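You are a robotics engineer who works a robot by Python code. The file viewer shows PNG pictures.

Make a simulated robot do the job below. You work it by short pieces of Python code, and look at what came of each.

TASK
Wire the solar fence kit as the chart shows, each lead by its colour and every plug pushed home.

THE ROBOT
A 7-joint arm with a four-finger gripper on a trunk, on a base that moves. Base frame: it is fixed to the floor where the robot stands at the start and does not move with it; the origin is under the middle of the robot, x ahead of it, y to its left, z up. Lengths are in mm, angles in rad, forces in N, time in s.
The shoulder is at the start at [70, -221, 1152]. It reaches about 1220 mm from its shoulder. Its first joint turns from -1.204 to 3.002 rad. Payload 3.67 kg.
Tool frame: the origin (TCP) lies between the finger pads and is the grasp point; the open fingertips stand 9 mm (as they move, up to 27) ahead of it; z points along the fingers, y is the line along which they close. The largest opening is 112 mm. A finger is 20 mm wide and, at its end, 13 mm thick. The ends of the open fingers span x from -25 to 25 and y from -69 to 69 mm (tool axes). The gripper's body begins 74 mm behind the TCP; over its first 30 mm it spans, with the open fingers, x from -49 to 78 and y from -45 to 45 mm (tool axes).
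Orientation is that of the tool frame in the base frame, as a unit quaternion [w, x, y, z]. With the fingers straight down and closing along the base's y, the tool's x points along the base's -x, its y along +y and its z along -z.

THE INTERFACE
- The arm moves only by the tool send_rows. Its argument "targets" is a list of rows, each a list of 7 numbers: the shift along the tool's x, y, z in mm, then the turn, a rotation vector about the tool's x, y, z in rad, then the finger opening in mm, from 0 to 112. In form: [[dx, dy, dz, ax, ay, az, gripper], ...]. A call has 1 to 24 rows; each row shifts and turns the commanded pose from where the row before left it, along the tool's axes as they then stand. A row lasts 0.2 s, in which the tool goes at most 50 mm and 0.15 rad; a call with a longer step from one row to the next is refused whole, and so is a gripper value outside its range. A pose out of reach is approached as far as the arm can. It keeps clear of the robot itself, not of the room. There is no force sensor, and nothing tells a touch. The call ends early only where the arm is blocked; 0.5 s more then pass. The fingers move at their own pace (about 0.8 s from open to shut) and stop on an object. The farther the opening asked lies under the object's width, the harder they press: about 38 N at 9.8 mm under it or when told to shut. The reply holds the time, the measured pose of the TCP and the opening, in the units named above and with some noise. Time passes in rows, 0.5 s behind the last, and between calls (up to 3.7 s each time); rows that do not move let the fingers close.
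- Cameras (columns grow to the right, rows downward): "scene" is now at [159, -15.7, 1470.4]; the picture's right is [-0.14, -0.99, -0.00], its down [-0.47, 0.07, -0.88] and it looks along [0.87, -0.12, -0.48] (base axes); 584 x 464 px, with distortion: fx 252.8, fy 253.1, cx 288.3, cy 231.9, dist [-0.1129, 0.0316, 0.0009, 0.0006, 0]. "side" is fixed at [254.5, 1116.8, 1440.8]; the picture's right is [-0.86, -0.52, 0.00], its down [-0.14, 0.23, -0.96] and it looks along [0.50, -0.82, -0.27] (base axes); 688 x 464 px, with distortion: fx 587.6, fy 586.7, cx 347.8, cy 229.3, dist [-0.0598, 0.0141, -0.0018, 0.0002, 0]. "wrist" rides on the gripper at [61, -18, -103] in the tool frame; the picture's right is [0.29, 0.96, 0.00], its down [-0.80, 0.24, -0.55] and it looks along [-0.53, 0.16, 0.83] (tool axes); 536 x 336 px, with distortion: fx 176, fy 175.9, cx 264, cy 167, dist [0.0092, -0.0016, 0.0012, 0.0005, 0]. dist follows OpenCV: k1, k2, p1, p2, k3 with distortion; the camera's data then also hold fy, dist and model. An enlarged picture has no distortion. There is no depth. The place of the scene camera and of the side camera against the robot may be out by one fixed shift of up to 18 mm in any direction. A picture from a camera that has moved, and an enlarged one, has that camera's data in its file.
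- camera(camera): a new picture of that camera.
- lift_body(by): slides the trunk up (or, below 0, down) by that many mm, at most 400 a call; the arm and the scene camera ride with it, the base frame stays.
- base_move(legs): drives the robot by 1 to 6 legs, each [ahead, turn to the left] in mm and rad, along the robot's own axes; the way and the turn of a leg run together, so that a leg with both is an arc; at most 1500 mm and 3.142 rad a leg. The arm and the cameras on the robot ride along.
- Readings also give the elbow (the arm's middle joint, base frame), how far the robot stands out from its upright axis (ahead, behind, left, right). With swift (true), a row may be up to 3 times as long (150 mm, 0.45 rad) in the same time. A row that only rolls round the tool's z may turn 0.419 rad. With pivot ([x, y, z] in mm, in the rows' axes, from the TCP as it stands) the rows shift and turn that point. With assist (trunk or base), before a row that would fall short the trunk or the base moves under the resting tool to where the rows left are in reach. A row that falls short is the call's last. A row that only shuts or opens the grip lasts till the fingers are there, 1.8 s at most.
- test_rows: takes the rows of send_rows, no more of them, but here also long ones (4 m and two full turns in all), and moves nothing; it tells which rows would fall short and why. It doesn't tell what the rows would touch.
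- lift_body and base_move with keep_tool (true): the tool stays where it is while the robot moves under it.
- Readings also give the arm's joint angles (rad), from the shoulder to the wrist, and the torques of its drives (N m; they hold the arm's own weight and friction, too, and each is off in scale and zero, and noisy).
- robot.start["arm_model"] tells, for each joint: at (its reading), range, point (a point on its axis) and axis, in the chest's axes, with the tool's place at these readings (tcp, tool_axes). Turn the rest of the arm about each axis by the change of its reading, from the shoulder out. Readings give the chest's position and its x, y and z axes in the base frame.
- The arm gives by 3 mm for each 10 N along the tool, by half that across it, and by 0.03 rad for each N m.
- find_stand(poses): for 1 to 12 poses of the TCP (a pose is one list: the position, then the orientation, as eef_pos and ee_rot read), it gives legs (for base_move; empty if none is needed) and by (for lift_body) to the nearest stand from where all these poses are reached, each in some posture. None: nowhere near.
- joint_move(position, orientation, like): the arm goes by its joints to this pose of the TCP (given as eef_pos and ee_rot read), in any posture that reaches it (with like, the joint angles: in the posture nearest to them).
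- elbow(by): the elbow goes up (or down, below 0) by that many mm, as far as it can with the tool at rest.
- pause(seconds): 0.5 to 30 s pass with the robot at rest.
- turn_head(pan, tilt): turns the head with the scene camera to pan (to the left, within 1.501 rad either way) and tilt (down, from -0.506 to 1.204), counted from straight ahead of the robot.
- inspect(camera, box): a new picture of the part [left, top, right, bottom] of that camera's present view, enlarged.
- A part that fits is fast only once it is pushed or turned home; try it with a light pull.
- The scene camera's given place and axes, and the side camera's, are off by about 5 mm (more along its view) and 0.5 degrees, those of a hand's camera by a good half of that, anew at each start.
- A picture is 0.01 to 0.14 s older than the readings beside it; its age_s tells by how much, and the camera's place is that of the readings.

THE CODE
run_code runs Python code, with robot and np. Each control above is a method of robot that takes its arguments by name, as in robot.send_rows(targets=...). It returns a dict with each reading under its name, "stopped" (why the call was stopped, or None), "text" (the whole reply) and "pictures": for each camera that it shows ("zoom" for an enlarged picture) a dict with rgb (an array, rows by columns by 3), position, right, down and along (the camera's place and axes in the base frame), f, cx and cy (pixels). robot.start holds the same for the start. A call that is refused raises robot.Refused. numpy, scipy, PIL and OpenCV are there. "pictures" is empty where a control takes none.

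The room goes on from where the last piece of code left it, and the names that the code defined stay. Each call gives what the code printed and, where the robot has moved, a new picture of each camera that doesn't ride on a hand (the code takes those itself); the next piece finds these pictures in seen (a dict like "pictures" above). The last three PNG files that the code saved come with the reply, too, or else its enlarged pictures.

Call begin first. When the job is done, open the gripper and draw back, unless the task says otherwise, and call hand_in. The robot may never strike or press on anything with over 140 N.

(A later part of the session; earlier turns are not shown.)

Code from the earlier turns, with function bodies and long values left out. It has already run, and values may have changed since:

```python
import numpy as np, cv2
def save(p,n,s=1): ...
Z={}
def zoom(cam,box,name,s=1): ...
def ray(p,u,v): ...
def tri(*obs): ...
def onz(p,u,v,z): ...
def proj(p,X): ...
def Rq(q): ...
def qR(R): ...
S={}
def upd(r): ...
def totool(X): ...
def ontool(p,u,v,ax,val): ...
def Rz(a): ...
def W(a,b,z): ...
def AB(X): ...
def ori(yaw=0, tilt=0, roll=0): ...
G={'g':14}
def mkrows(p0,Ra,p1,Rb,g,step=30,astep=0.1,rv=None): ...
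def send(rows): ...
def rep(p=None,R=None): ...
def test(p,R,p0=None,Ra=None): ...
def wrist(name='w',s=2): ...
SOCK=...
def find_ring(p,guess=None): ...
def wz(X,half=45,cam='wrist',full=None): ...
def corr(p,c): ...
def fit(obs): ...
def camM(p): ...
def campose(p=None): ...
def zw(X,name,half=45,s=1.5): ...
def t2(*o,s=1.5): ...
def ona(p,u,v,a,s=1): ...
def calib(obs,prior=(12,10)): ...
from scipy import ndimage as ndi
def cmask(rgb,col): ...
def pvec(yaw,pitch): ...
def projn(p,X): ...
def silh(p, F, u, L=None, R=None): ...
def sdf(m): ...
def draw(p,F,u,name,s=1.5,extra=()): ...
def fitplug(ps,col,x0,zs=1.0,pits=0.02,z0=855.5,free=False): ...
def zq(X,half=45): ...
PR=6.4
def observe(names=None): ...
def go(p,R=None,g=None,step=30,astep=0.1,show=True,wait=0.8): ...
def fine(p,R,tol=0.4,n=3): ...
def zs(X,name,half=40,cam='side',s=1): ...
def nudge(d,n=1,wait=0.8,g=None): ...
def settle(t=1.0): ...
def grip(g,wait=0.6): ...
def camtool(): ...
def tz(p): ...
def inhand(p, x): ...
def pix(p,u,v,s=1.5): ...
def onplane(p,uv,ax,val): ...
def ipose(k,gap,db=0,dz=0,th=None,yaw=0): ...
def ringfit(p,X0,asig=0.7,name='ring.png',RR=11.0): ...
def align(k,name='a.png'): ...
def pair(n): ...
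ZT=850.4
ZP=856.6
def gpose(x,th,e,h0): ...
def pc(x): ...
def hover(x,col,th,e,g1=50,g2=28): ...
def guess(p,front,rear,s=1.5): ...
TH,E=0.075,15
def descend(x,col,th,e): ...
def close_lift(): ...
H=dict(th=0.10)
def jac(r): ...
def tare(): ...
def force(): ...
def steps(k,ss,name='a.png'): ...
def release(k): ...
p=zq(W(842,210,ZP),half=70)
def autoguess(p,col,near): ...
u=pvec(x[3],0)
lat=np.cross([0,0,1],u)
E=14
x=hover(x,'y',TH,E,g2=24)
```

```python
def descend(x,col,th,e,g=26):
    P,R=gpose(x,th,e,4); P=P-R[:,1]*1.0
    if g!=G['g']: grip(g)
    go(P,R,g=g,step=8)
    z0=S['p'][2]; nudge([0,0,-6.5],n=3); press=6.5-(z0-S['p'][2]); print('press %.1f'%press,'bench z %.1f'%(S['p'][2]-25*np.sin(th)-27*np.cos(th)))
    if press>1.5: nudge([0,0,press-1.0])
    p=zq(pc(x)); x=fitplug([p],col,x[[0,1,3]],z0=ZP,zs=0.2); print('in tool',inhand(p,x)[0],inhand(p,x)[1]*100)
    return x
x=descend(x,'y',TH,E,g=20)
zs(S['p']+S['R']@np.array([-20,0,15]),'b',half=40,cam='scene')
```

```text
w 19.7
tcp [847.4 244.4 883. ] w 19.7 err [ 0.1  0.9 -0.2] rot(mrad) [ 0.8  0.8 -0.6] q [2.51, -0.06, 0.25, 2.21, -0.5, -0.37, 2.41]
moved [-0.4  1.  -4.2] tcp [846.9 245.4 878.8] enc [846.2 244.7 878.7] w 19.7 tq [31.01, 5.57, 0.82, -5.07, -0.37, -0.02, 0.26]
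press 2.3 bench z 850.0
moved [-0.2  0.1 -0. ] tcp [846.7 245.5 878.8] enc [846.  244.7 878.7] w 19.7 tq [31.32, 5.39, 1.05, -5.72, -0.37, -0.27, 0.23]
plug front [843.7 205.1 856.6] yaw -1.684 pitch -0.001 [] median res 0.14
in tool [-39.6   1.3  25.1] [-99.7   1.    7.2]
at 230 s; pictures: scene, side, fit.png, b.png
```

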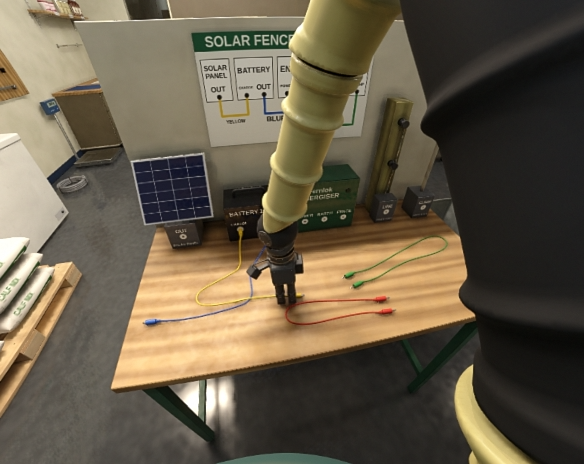

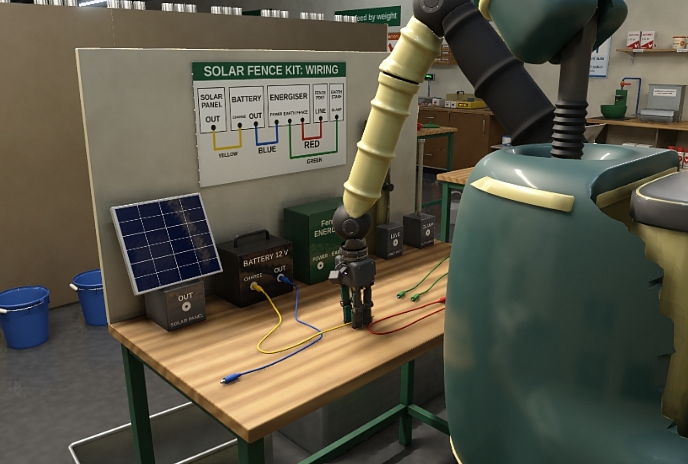

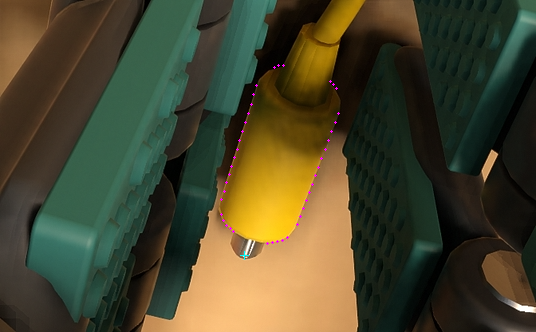

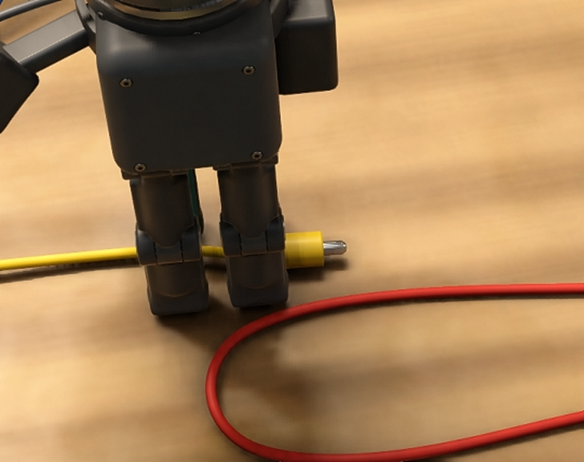

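```python
grip(0); nudge([0,0,25],n=3)
pin=zq(S['p']+S['R']@np.array([-40,0,22])); Z['pin']=pin; save(pin,'a.png',1.5)
go(W(870,320,1010),ori(-1.4,TH),step=20)
go(W(920,450,1040),ori(-0.7,TH),step=20)
go(W(965,538,1000),ori(0,0.09),step=20)
zs(W(930,450,880),'b',half=130,s=1.3)
```

```text
w 13.0
moved [ 0.3 -0.8 23.1] tcp [846.6 244.3 901.6] enc [847.  243.8 900.8] w 13.0 tq [32.89, 5.93, 1.1, -7.32, -0.54, 0.04, 0.31]
tcp [ 871.2  319.6 1011.6] w 13.0 err [ 1.2 -0.4  1.6] rot(mrad) [ 5.5 -2.8  1.7] q [2.65, 0.04, 0.47, 2.1, -0.5, -0.68, 2.22]
tcp [ 918.6  450.1 1038.7] w 13.0 err [-1.4  0.1 -1.3] rot(mrad) [-1.7  5.2  1.9] q [2.5, 0.01, 0.71, 1.86, -0.65, -0.87, 1.76]
tcp [ 965.5  537.3 1000.7] w 13.0 err [ 0.5 -0.7  0.7] rot(mrad) [ 1.8 -2.9  1.3] q [2.29, -0.03, 0.85, 1.68, -0.85, -0.92, 1.22]
at 241 s; pictures: scene, side, a.png, b.png
```

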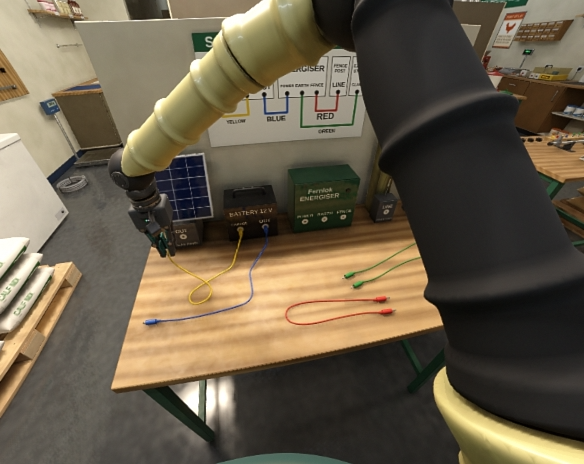

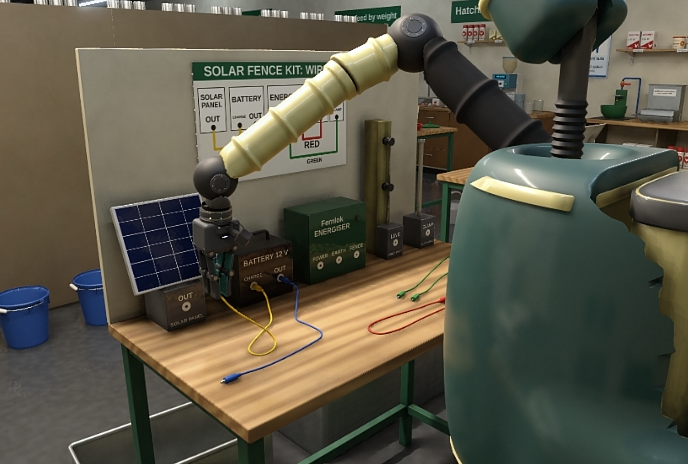

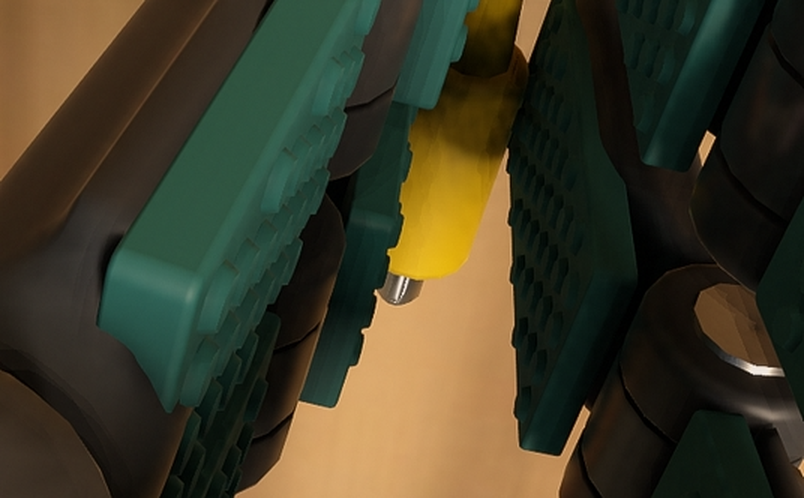

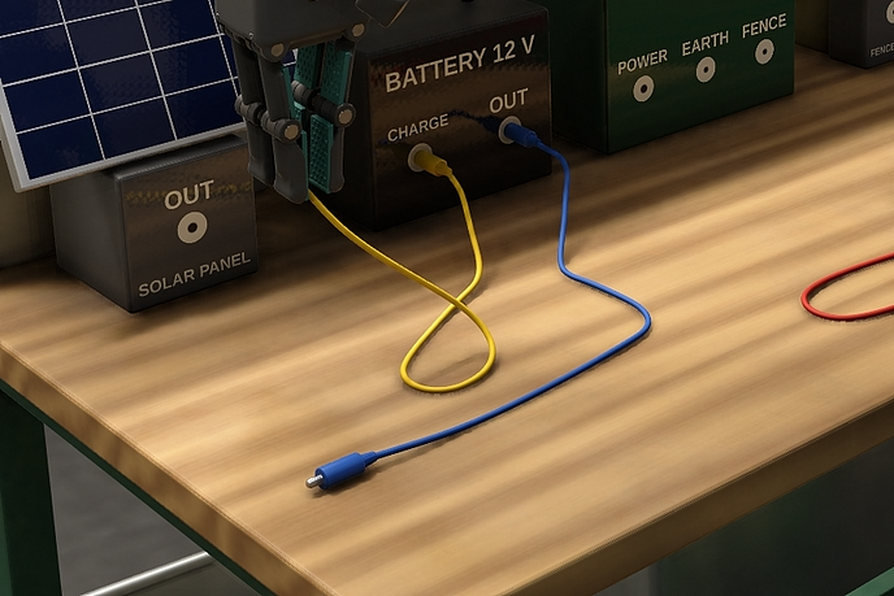

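```python
def sethand(uv,th,zb=25.0):
    global H
    H=dict(th=th); H['B']=onplane(tz(Z['pin']),pix(0,*uv),2,zb); H['F']=H['B']+6.8*np.array([0.997,0,-0.072]); print(H)
sethand((401,288),0.085)
P,R=ipose('sol',60,dz=10); go(P,R,step=15)
P,R=ipose('sol',24); go(P,R,step=15)
d=align('sol')
zs(SOCK['sol']+W(-20,0,80),'b',half=80)
```

```text
{'th': 0.085, 'B': array([-46.8,   1.8,  25. ]), 'F': array([-40.1,   1.8,  24.5])}
tcp [1005.9  537.1  930.1] w 13.0 err [-0.1  0.9 -0.3] rot(mrad) [ 1.8 -2.4 -0.6] q [2.18, -0.06, 0.78, 1.59, -0.88, -0.87, 1.18]
tcp [1042.1  535.8  919.4] w 13.0 err [ 0.1 -0.4 -1. ] rot(mrad) [1.  1.5 0.2] q [2.12, -0.07, 0.78, 1.49, -0.88, -0.91, 1.12]
socket-ball [17.3  0.8 -0.5]  tip gap 14.6 ring vs map [-0.1  0.2 -1.6] 80 res 0.03
at 245 s; pictures: scene, side, a.png, b.png
```

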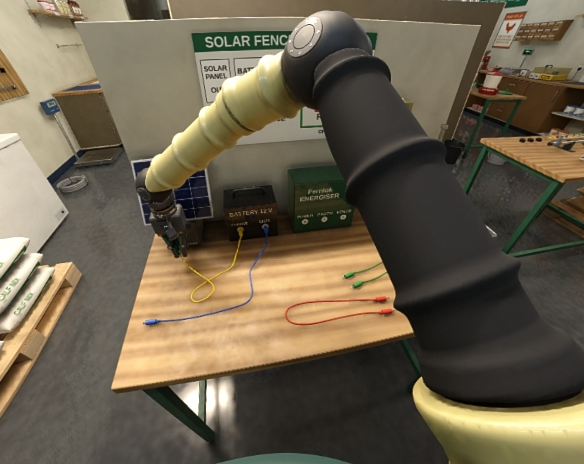

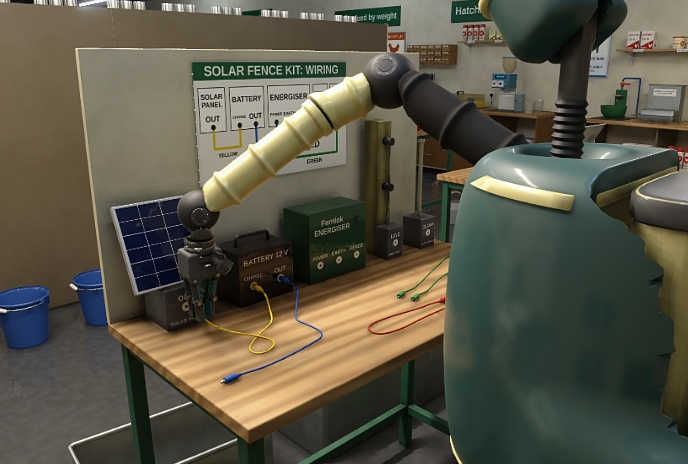

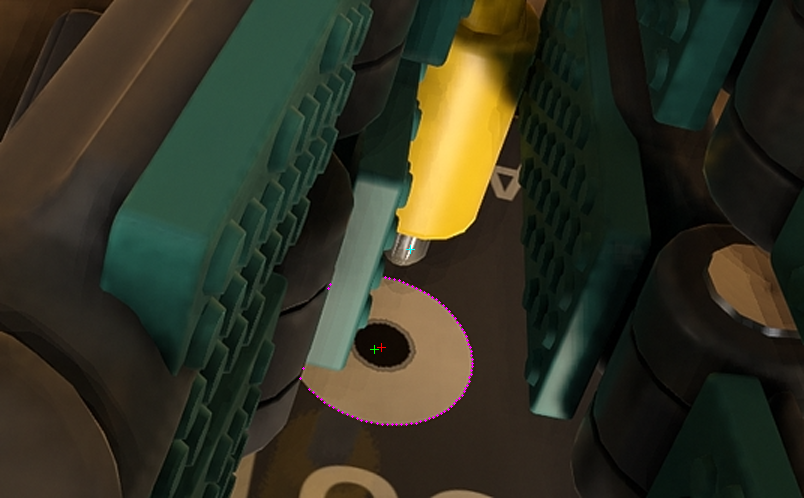

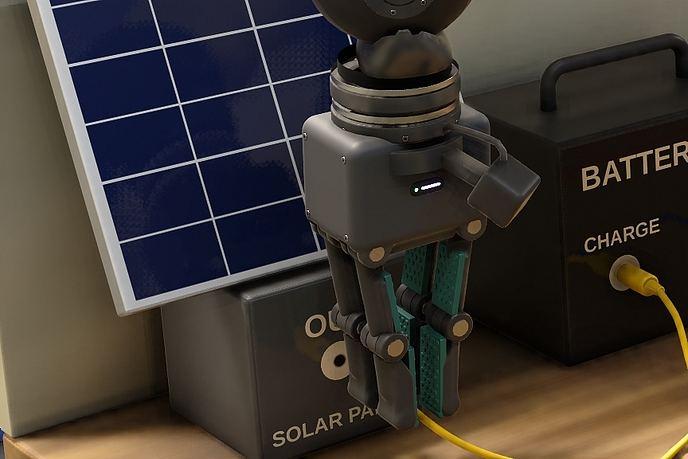

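```python
Z['pin']=Z['al']; sethand((406,248),0.085); d=align('sol')
def approach(k,d):
    nudge([d[0]-2.7-4.5,d[1],d[2]],n=3); d=align(k,'b.png')
    if abs(d[1])>0.6 or abs(d[2])>0.8: nudge([0,0.8*d[1],0.8*d[2]]); d=align(k,'b.png')
    tare(); return d
d=approach('sol',d)
steps('sol',[4,3,3])
```

```text
{'th': 0.085, 'B': array([-46.9,   1.3,  25. ]), 'F': array([-40.1,   1.3,  24.5])}
socket-ball [17.3  1.3 -0.5]  tip gap 14.6 ring vs map [-0.1  0.2 -1.6] 80 res 0.03
moved [10.6  0.7  0.3] tcp [1052.8  536.5  919.7] enc [1052.9  536.   919.9] w 13.0 tq [46.7, 9.89, 10.02, -11.71, -0.59, 0.24, 0.27]
socket-ball [ 6.8 -0.2  0.1]  tip gap 4.1 ring vs map [ 0.3 -0.  -0.7] 57 res 0.03
step 4 socket-front [ 9.9 -0.2  0.1] push [-0.1 -0.3  0.1] tilt 0.083 w 13.0
step 3 socket-front [ 7.3 -0.4  0.4] push [ 2.4 -0.1 -0.2] tilt 0.084 w 13.0
step 3 socket-front [6.3 0.3 0.3] push [ 5.8  1.2 -1.2] tilt 0.080 w 13.0
at 252 s; pictures: scene, side, b.png, a.png
```

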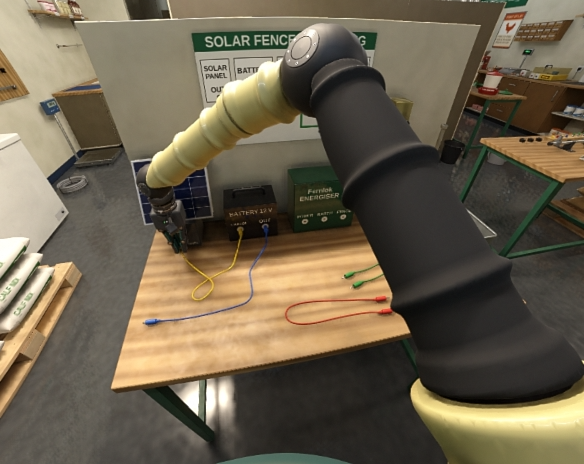

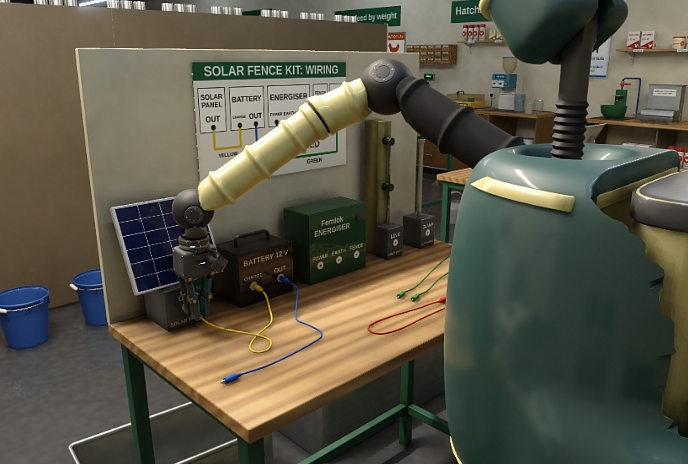

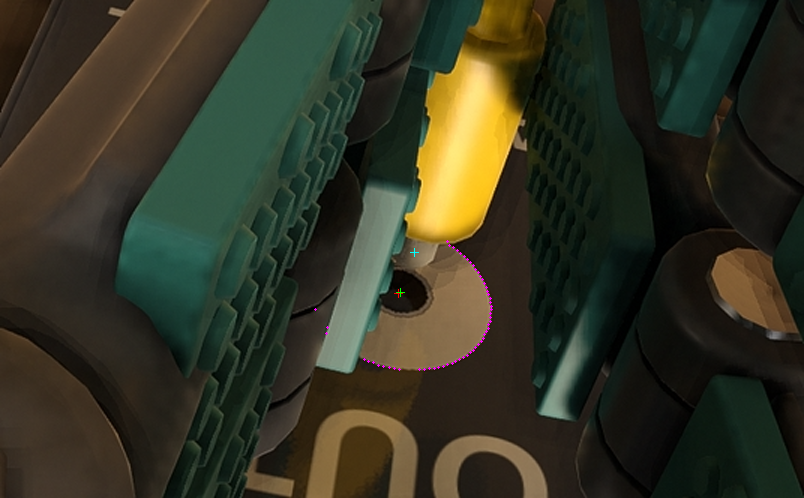

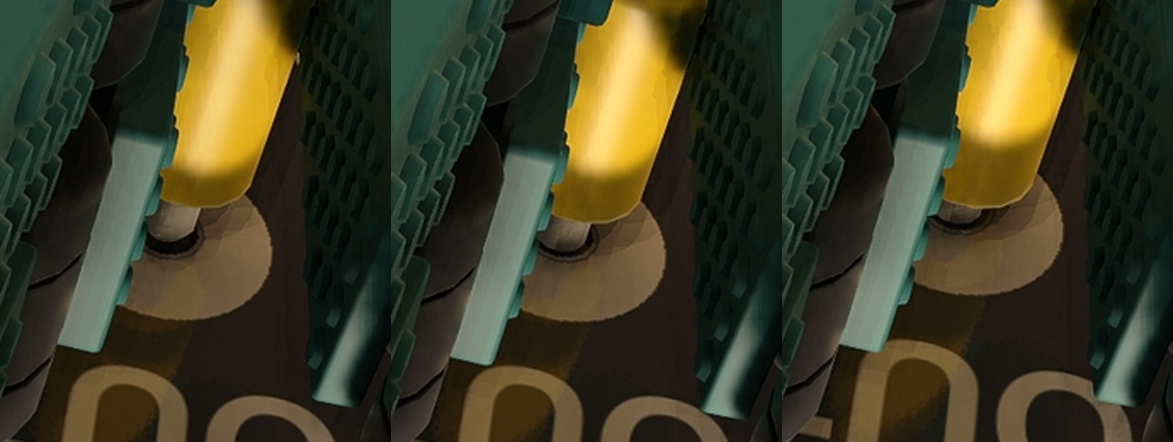

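```python
steps('sol',[3,3,2,2]); zs(SOCK['sol']+W(-20,0,80),'b',half=80)
```

```text
step 3 socket-front [ 5.6  0.8 -0.1] push [ 9.8  1.  -0.9] tilt 0.075 w 13.0
step 3 socket-front [ 1.2  0.6 -0.3] push [ 9.   0.4 -0.6] tilt 0.075 w 13.0
step 2 socket-front [ 0.8 -0.1 -0.2] push [12.   1.4 -1.3] tilt 0.071 w 13.0
step 2 socket-front [ 0.7 -0.3 -0.2] push [16.   2.  -2.8] tilt 0.071 w 13.0
at 257 s; pictures: scene, side, a.png, b.png
```

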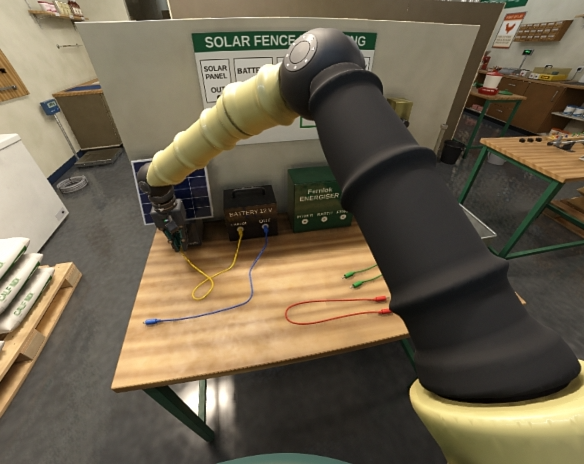

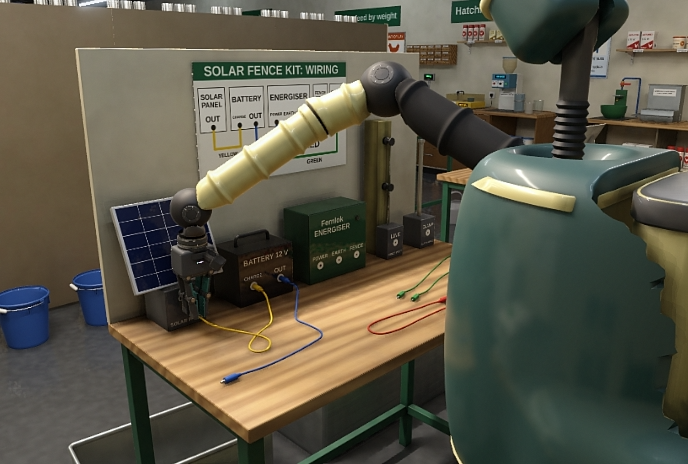

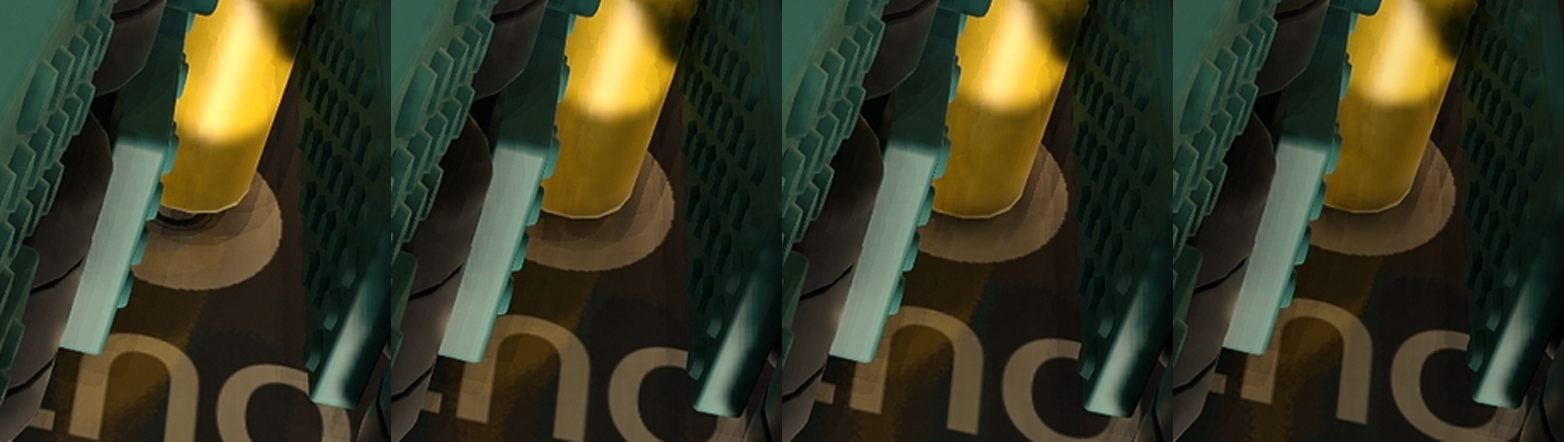

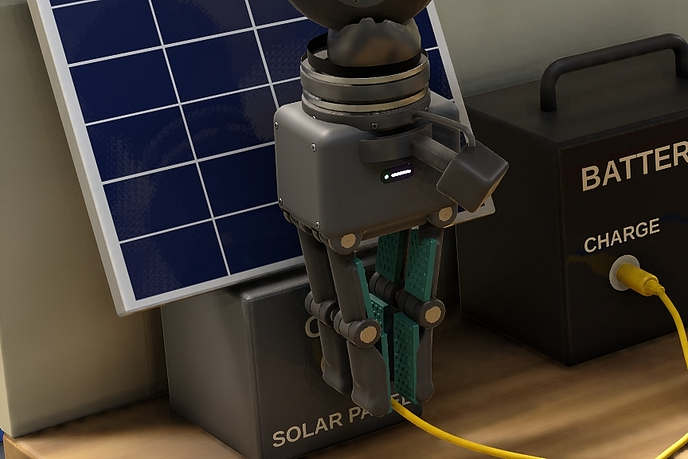

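```python
steps('sol',[1.5,-7.5,-2.5,2],'c.png')
release('sol')
go(W(900,560,1000),ori(0.8,TH),g=60)
go(W(838,570,950),ori(1.6,TH))
zs(SOCK['sol']+W(-15,0,0),'b',half=40)
p=zq(W(838,605,ZP),half=70); Z['a']=p
x=fitplug([p],'b',autoguess(p,'b',W(838,605,ZP)),z0=ZP,zs=0.2)
```

```text
step 1.5 socket-front [ 1.  -1.  -0.5] push [21.7  1.9 -3.2] tilt 0.065 w 13.0
step -7.5 socket-front [ 0.8 -0.9 -0.2] push [ 3.3  2.5 -2.1] tilt 0.080 w 13.0
step -2.5 socket-front [ 1.3 -1.   0.3] push [-5.4  0.5 -0.3] tilt 0.086 w 13.0
step 2 socket-front [ 0.7 -1.3 -0.2] push [ 0.3  0.  -0.8] tilt 0.082 w 13.0
w 29.4
moved [-3.7 -1.2 20.5] tcp [1062.1  536.2  939.5] enc [1062.1  537.   940. ] w 29.4 tq [47.06, 9.84, 9.88, -11.43, -0.54, 0.15, 0.27]
moved [-40.3   0.6  70.6] tcp [1021.8  536.8 1010.1] enc [1022.4  536.7 1009.6] w 29.4 tq [44.06, 10.37, 10.05, -12.2, -0.62, 0.21, 0.27]
tcp [900.1 559.  999.8] w 59.7 err [ 0.1 -1.  -0.2] rot(mrad) [-4.7  0.1  0.9] q [2.22, 0.04, 1.01, 1.79, -0.98, -0.96, 0.6]
tcp [838.7 570.6 950.7] w 59.7 err [0.7 0.6 0.7] rot(mrad) [ 2.2  0.7 -1.7] q [2.09, 0.07, 1.1, 1.89, -1.14, -0.97, -0.02]
plug front [831.8 614.2 856.6] yaw 1.573 pitch 0.000 [] median res 0.23
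at 274 s; pictures: scene, side, c.png, b.png, fit.png
```

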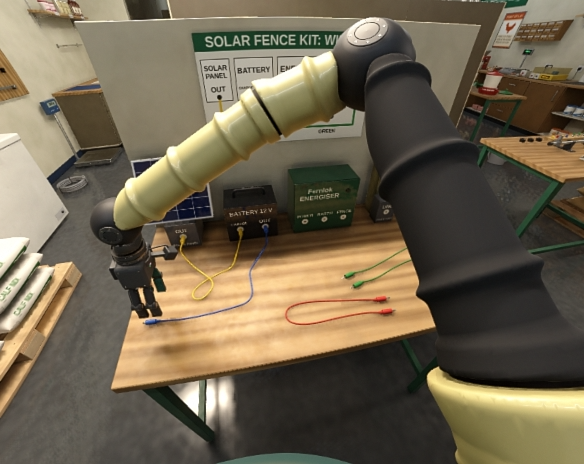

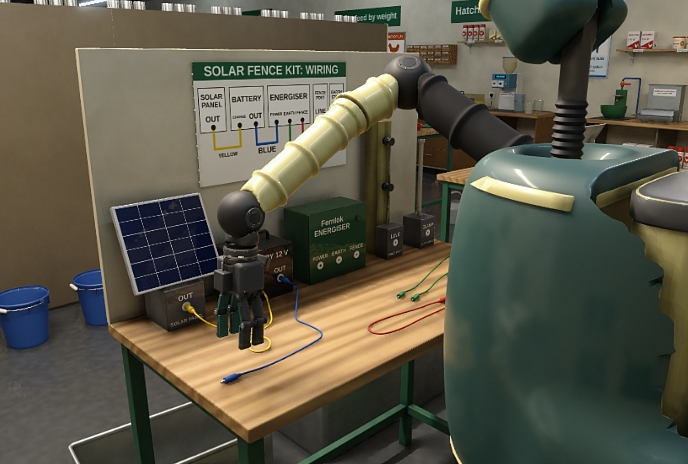

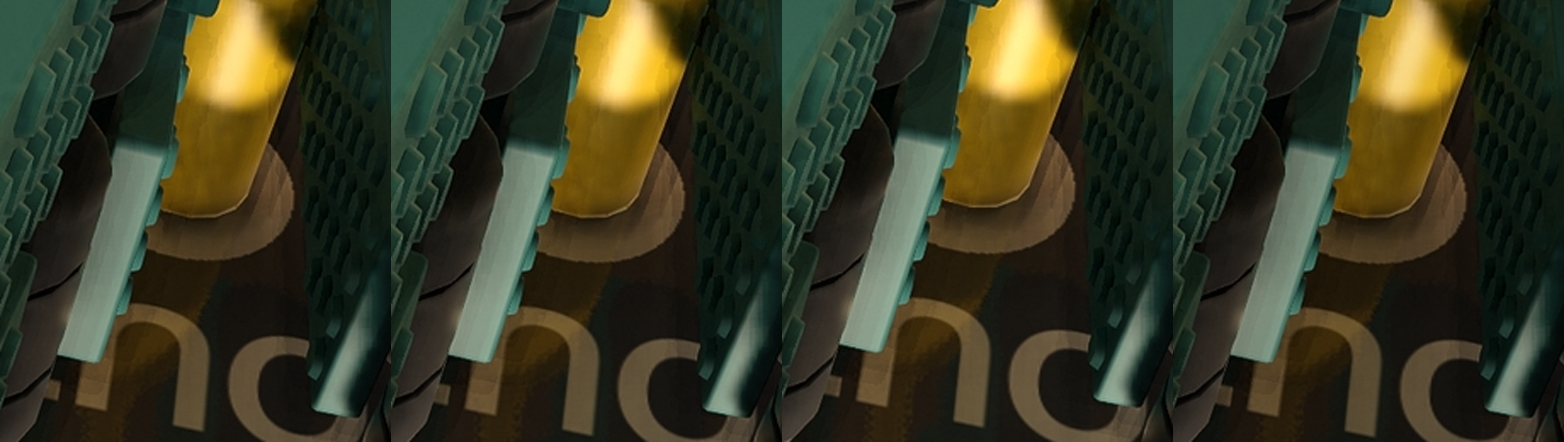

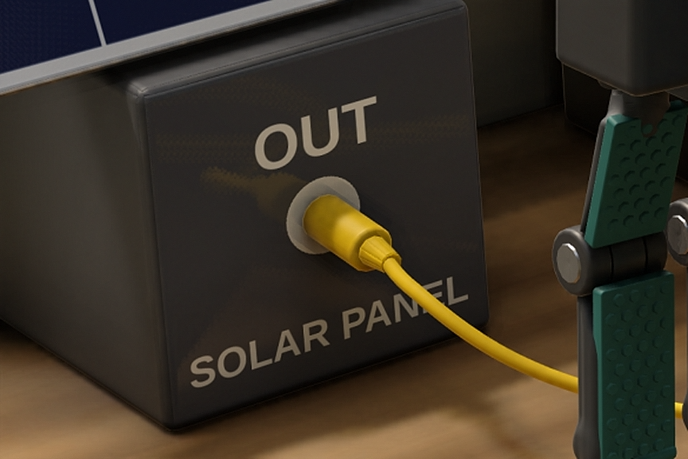

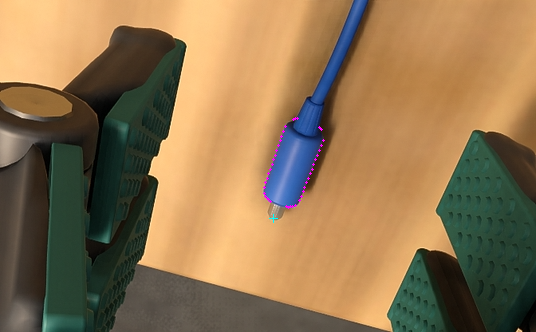

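```python
E=16; TH=0.08
x=hover(x,'b',TH,E)
x=descend(x,'b',TH,E)
grip(18); grip(0); nudge([0,0,25],n=3)
pin=zq(S['p']+S['R']@np.array([-40,0,22])); Z['pin']=pin; save(pin,'a.png',1.5)
zs(S['p']+S['R']@np.array([-20,0,-35]),'b',half=70)
```

```text
tcp [831.3 570.4 923.8] w 49.5 err [-0.6 -0.8 -0.5] rot(mrad) [-1.8  1.7  2.1] q [2.07, 0.05, 1.08, 1.91, -1.18, -0.93, 0.04]
plug front [831.4 613.5 856.6] yaw 1.575 pitch -0.000 [] median res 0.21
tcp [831.1 570.4 895.9] w 27.8 err [-0.5 -0.1  0.6] rot(mrad) [-0.3  1.5 -0.2] q [2.05, 0.04, 1.04, 1.9, -1.21, -0.89, 0.06]
plug front [831.6 614.8 856.6] yaw 1.575 pitch 0.000 [] median res 0.20
in tool [-40.4   0.2  43.6]
w 25.6
tcp [833.9 573.1 883. ] w 25.6 err [ 1.1  1.3 -0.4] rot(mrad) [ 0.1  0.9 -0. ] q [2.04, 0.02, 1.03, 1.89, -1.23, -0.88, 0.06]
moved [-0.6 -0.3 -3.6] tcp [833.3 572.7 879.4] enc [832.6 572.5 879.7] w 25.6 tq [36.77, 6.61, 10.46, -4.84, -0.59, 0.22, 0.31]
press 2.9 bench z 850.5
moved [ 0.3 -0.1  0.1] tcp [833.6 572.7 879.5] enc [832.6 572.3 879.9] w 25.6 tq [38.71, 7.84, 12.15, -5.82, -0.54, 0.32, 0.29]
plug front [832.9 613.6 856.6] yaw 1.576 pitch -0.002 [] median res 0.20
in tool [-38.6   1.7  25.8] [-99.7   0.2   8.3]
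w 17.8
w 12.7
moved [ 0.2  0.4 23.7] tcp [833.8 573.5 902.9] enc [832.9 572.6 902.3] w 12.7 tq [40.31, 7.86, 13.46, -6.4, -0.5, 0.31, 0.23]
at 288 s; pictures: scene, side, fit.png, a.png, b.png
```

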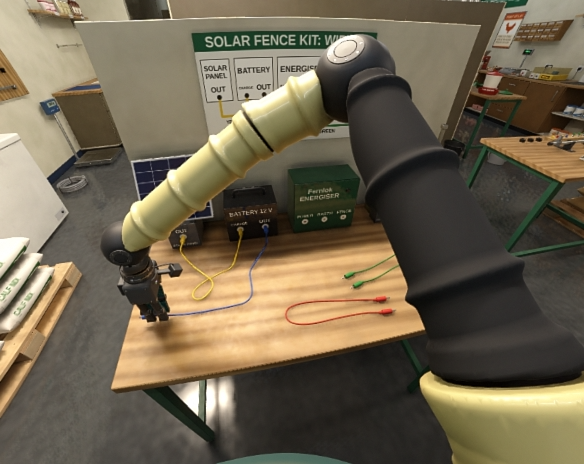

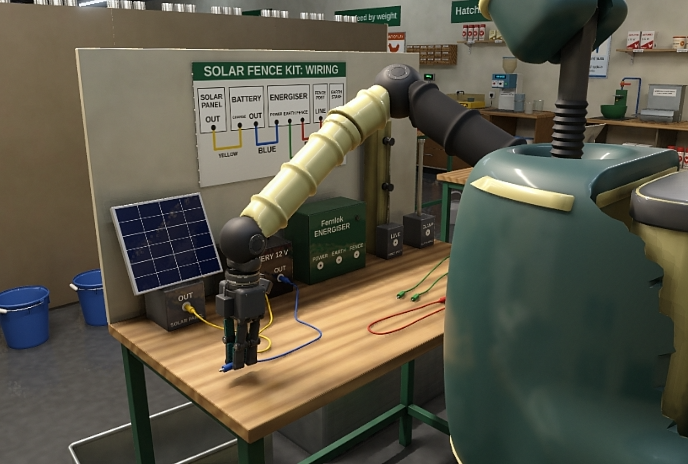

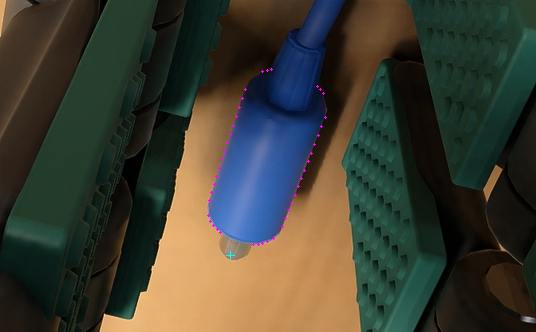

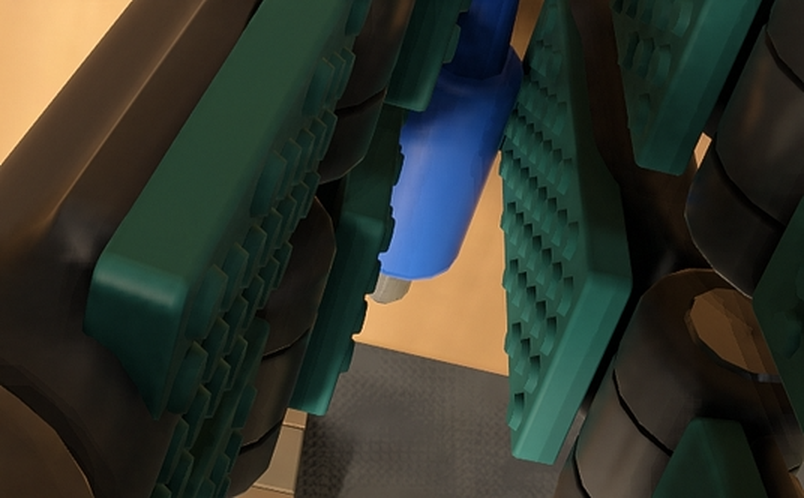

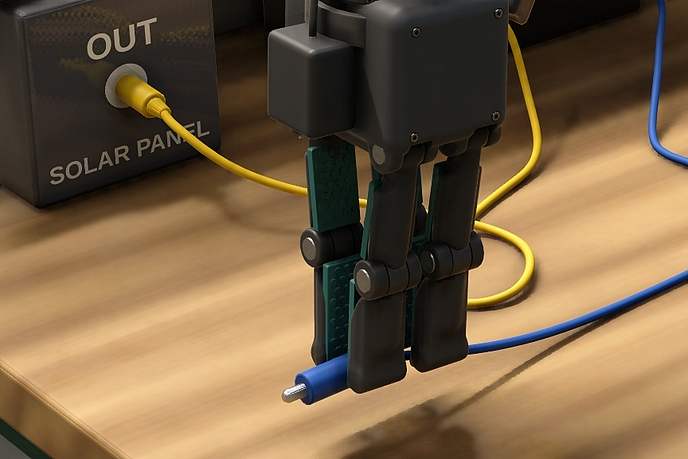

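```python
sethand((389,286),0.115,zb=25.6)
p=Z['b']
for n,uv in [('box L',(268,116)),('box R',(312,137)),('box L top',(268,38)),('box R top',(309,55))]: print(n,ontool(p,*uv,0,-49))
print('box mid',ontool(p,290,128,1,0),ontool(p,288,46,1,0))
print('plug front',ontool(p,305,389,1,0),'tip',ontool(p,283,396,1,0))
zs(S['p']+S['R']@np.array([-20,0,-35]),'c',half=45,s=1.3)
```

```text
{'th': 0.115, 'B': array([-46.5,   1.3,  25.6]), 'F': array([-39.7,   1.3,  25.1])}
box L [-49.  -13.2 -85.1]
box R [-49.   17.4 -86.3]
box L top [ -49.   -13.6 -116.7]
box R top [ -49.    14.8 -118.3]
box mid [-47.5   0.  -84.1] [ -48.8    0.  -117.4]
plug front [-39.5   0.   27. ] tip [-49.5   0.   26.9]
at 288 s; pictures: c.png
```

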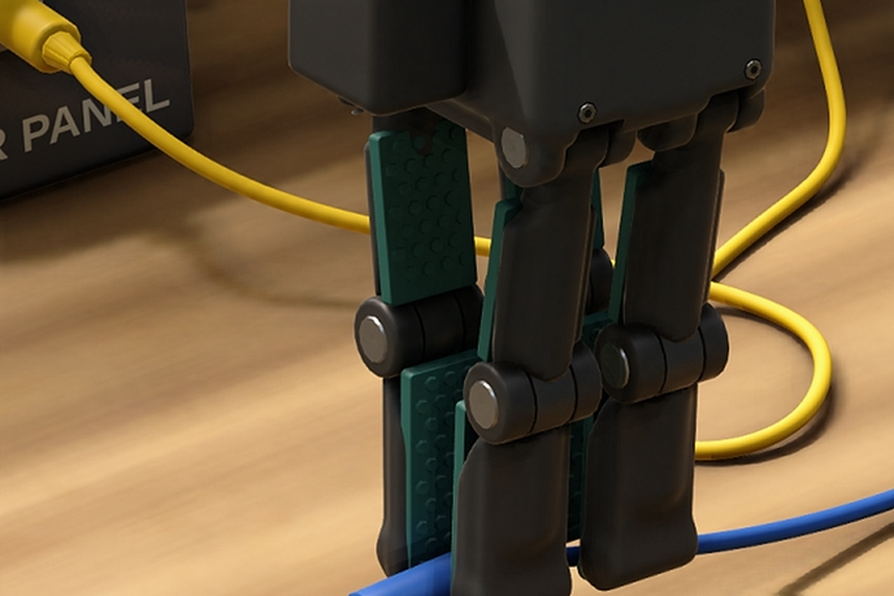

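```python
H['th']=0.12
go(W(835,520,980),ori(1.5,TH),step=20)
go(W(860,360,1040),ori(1.0,TH),step=20)
go(W(920,200,1020),ori(0.4,0.1),step=20)
P,R=ipose('pow',70,dz=20); go(P,R,step=15)
P,R=ipose('pow',24); go(P,R,step=15)
d=align('pow')
zs(W(980,230,880),'b',half=110,s=1.3)
```

```text
tcp [835.2 518.1 978.7] w 12.7 err [ 0.2 -1.9 -1.3] rot(mrad) [2.  3.8 0.6] q [2.15, 0.18, 1.09, 1.98, -1.13, -0.97, 0.05]
tcp [ 858.8  360.4 1041.3] w 12.7 err [-1.2  0.4  1.3] rot(mrad) [ 4.2 -4.3  2.5] q [2.34, 0.45, 0.96, 2.12, -1.08, -1.0, 0.34]
tcp [ 919.3  201.2 1020.4] w 12.7 err [-0.7  1.2  0.4] rot(mrad) [-7.3  2.4 -3.8] q [2.43, 0.64, 0.7, 2.11, -1.14, -0.99, 0.68]
tcp [995.2 125.7 939.8] w 12.7 err [ 0.4 -0.7  0.6] rot(mrad) [ 5.2 -2.8  2.3] q [2.33, 0.64, 0.56, 1.96, -1.24, -0.88, 0.95]
tcp [1040.7  126.   918.5] w 12.7 err [-0.2 -0.4 -0.8] rot(mrad) [-1.4 -0.2  3.2] q [2.25, 0.6, 0.58, 1.84, -1.21, -0.87, 0.88]
socket-ball [17.6  0.3  0.1]  tip gap 14.9 ring vs map [0.2 0.1 0.2] 77 res 0.03
at 301 s; pictures: scene, side, a.png, b.png
```

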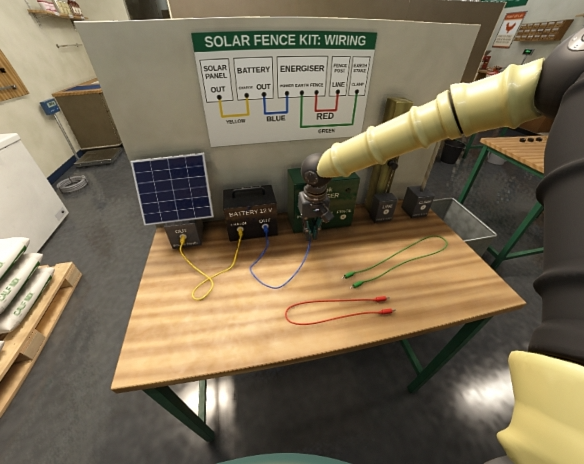

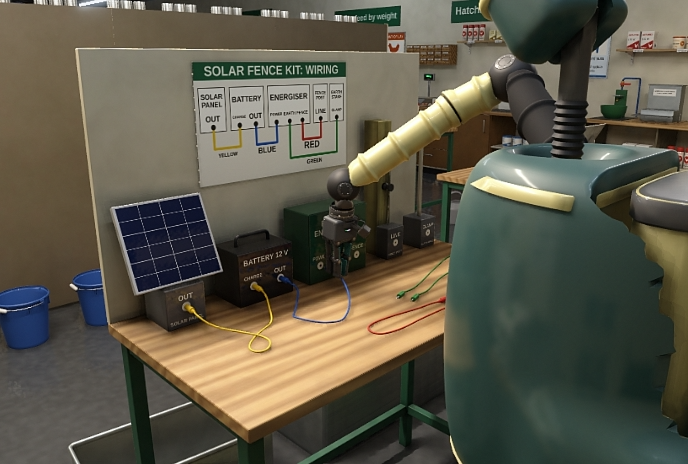

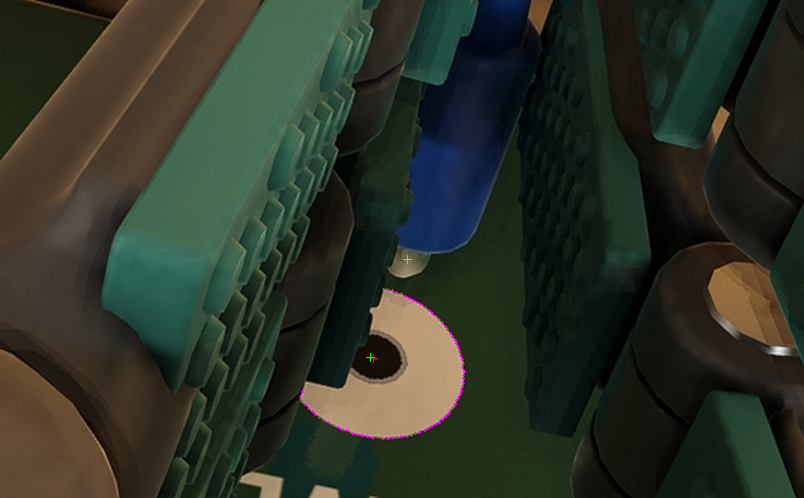

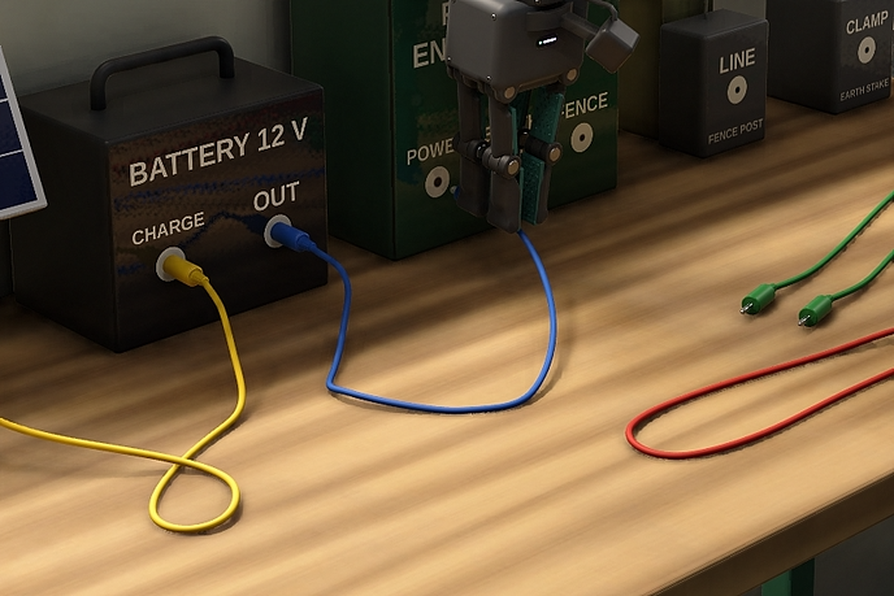

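```python
d=approach('pow',d)
steps('pow',[4,3,3])
```

```text
moved [10.4  1.5  0.6] tcp [1051.1  127.5  919.1] enc [1051.4  127.2  918.5] w 12.7 tq [41.65, -7.61, 13.24, -7.98, -0.62, 0.29, 0.24]
socket-ball [ 7.3 -0.5  0.1]  tip gap 4.6 ring vs map [-0.1  1.   0.8] 57 res 0.03
step 4 socket-front [ 9.8 -0.2  0.4] push [ 0.4 -0.5 -0.4] tilt 0.120 w 12.7
step 3 socket-front [ 7.3 -0.4  0.1] push [ 3.  -0.  -0.4] tilt 0.118 w 12.7
step 3 socket-front [ 5.1 -0.8  0.7] push [ 6.8  0.1 -0.8] tilt 0.116 w 12.7
at 307 s; pictures: scene, side, b.png, a.png
```

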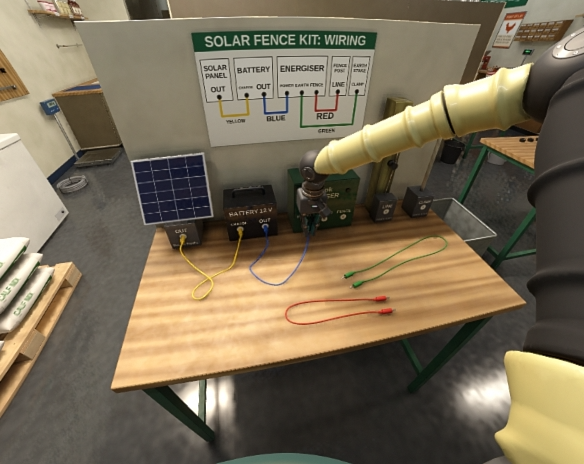

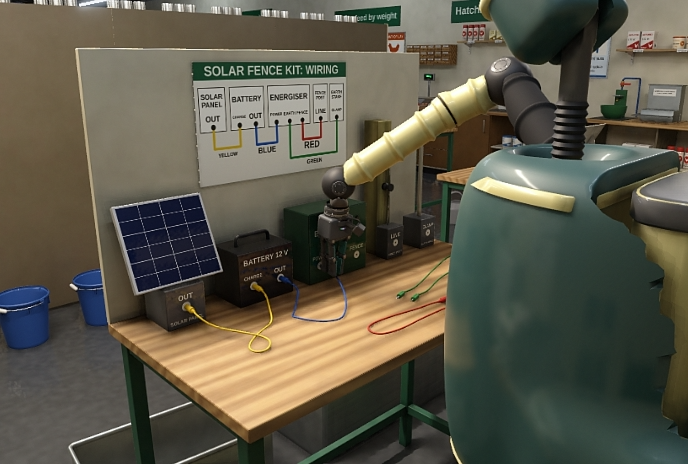

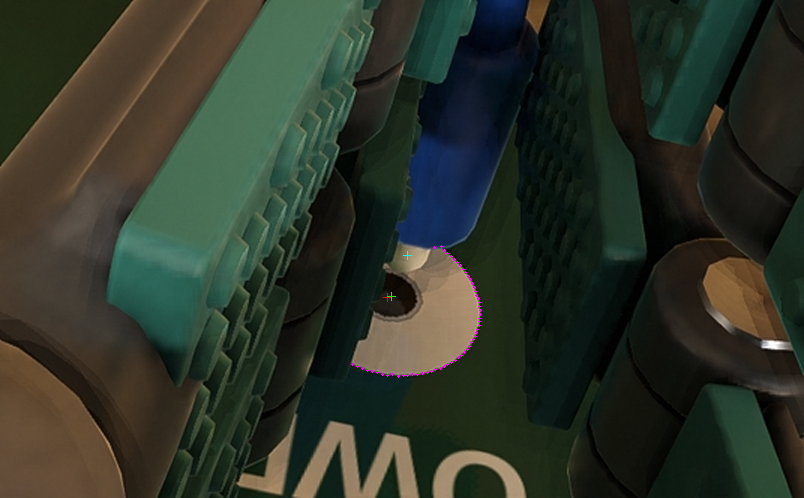

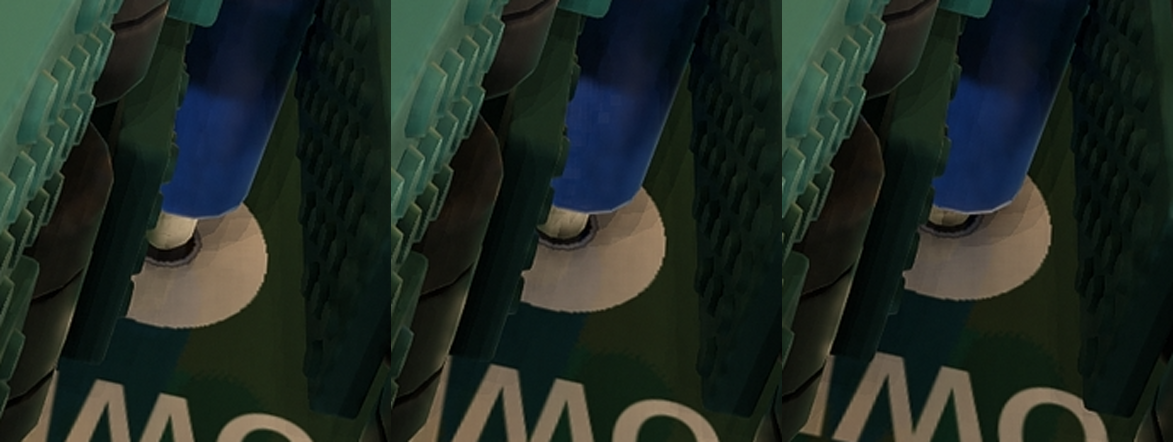

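```python
steps('pow',[3,2.5,2,1.5]); zs(SOCK['pow']+W(-20,0,70),'b',half=60)
```

```text
step 3 socket-front [4.2 0.3 0.1] push [11.   0.7 -1.1] tilt 0.112 w 12.7
step 2.5 socket-front [ 1.1 -0.  -0.6] push [ 9.2  1.5 -1.2] tilt 0.112 w 12.7
step 2 socket-front [ 0.9 -0.9  0.3] push [13.2  0.9 -2.5] tilt 0.112 w 12.7
step 1.5 socket-front [-0.1 -1.1  0.3] push [17.   0.3 -2.4] tilt 0.109 w 12.7
at 313 s; pictures: scene, side, a.png, b.png
```

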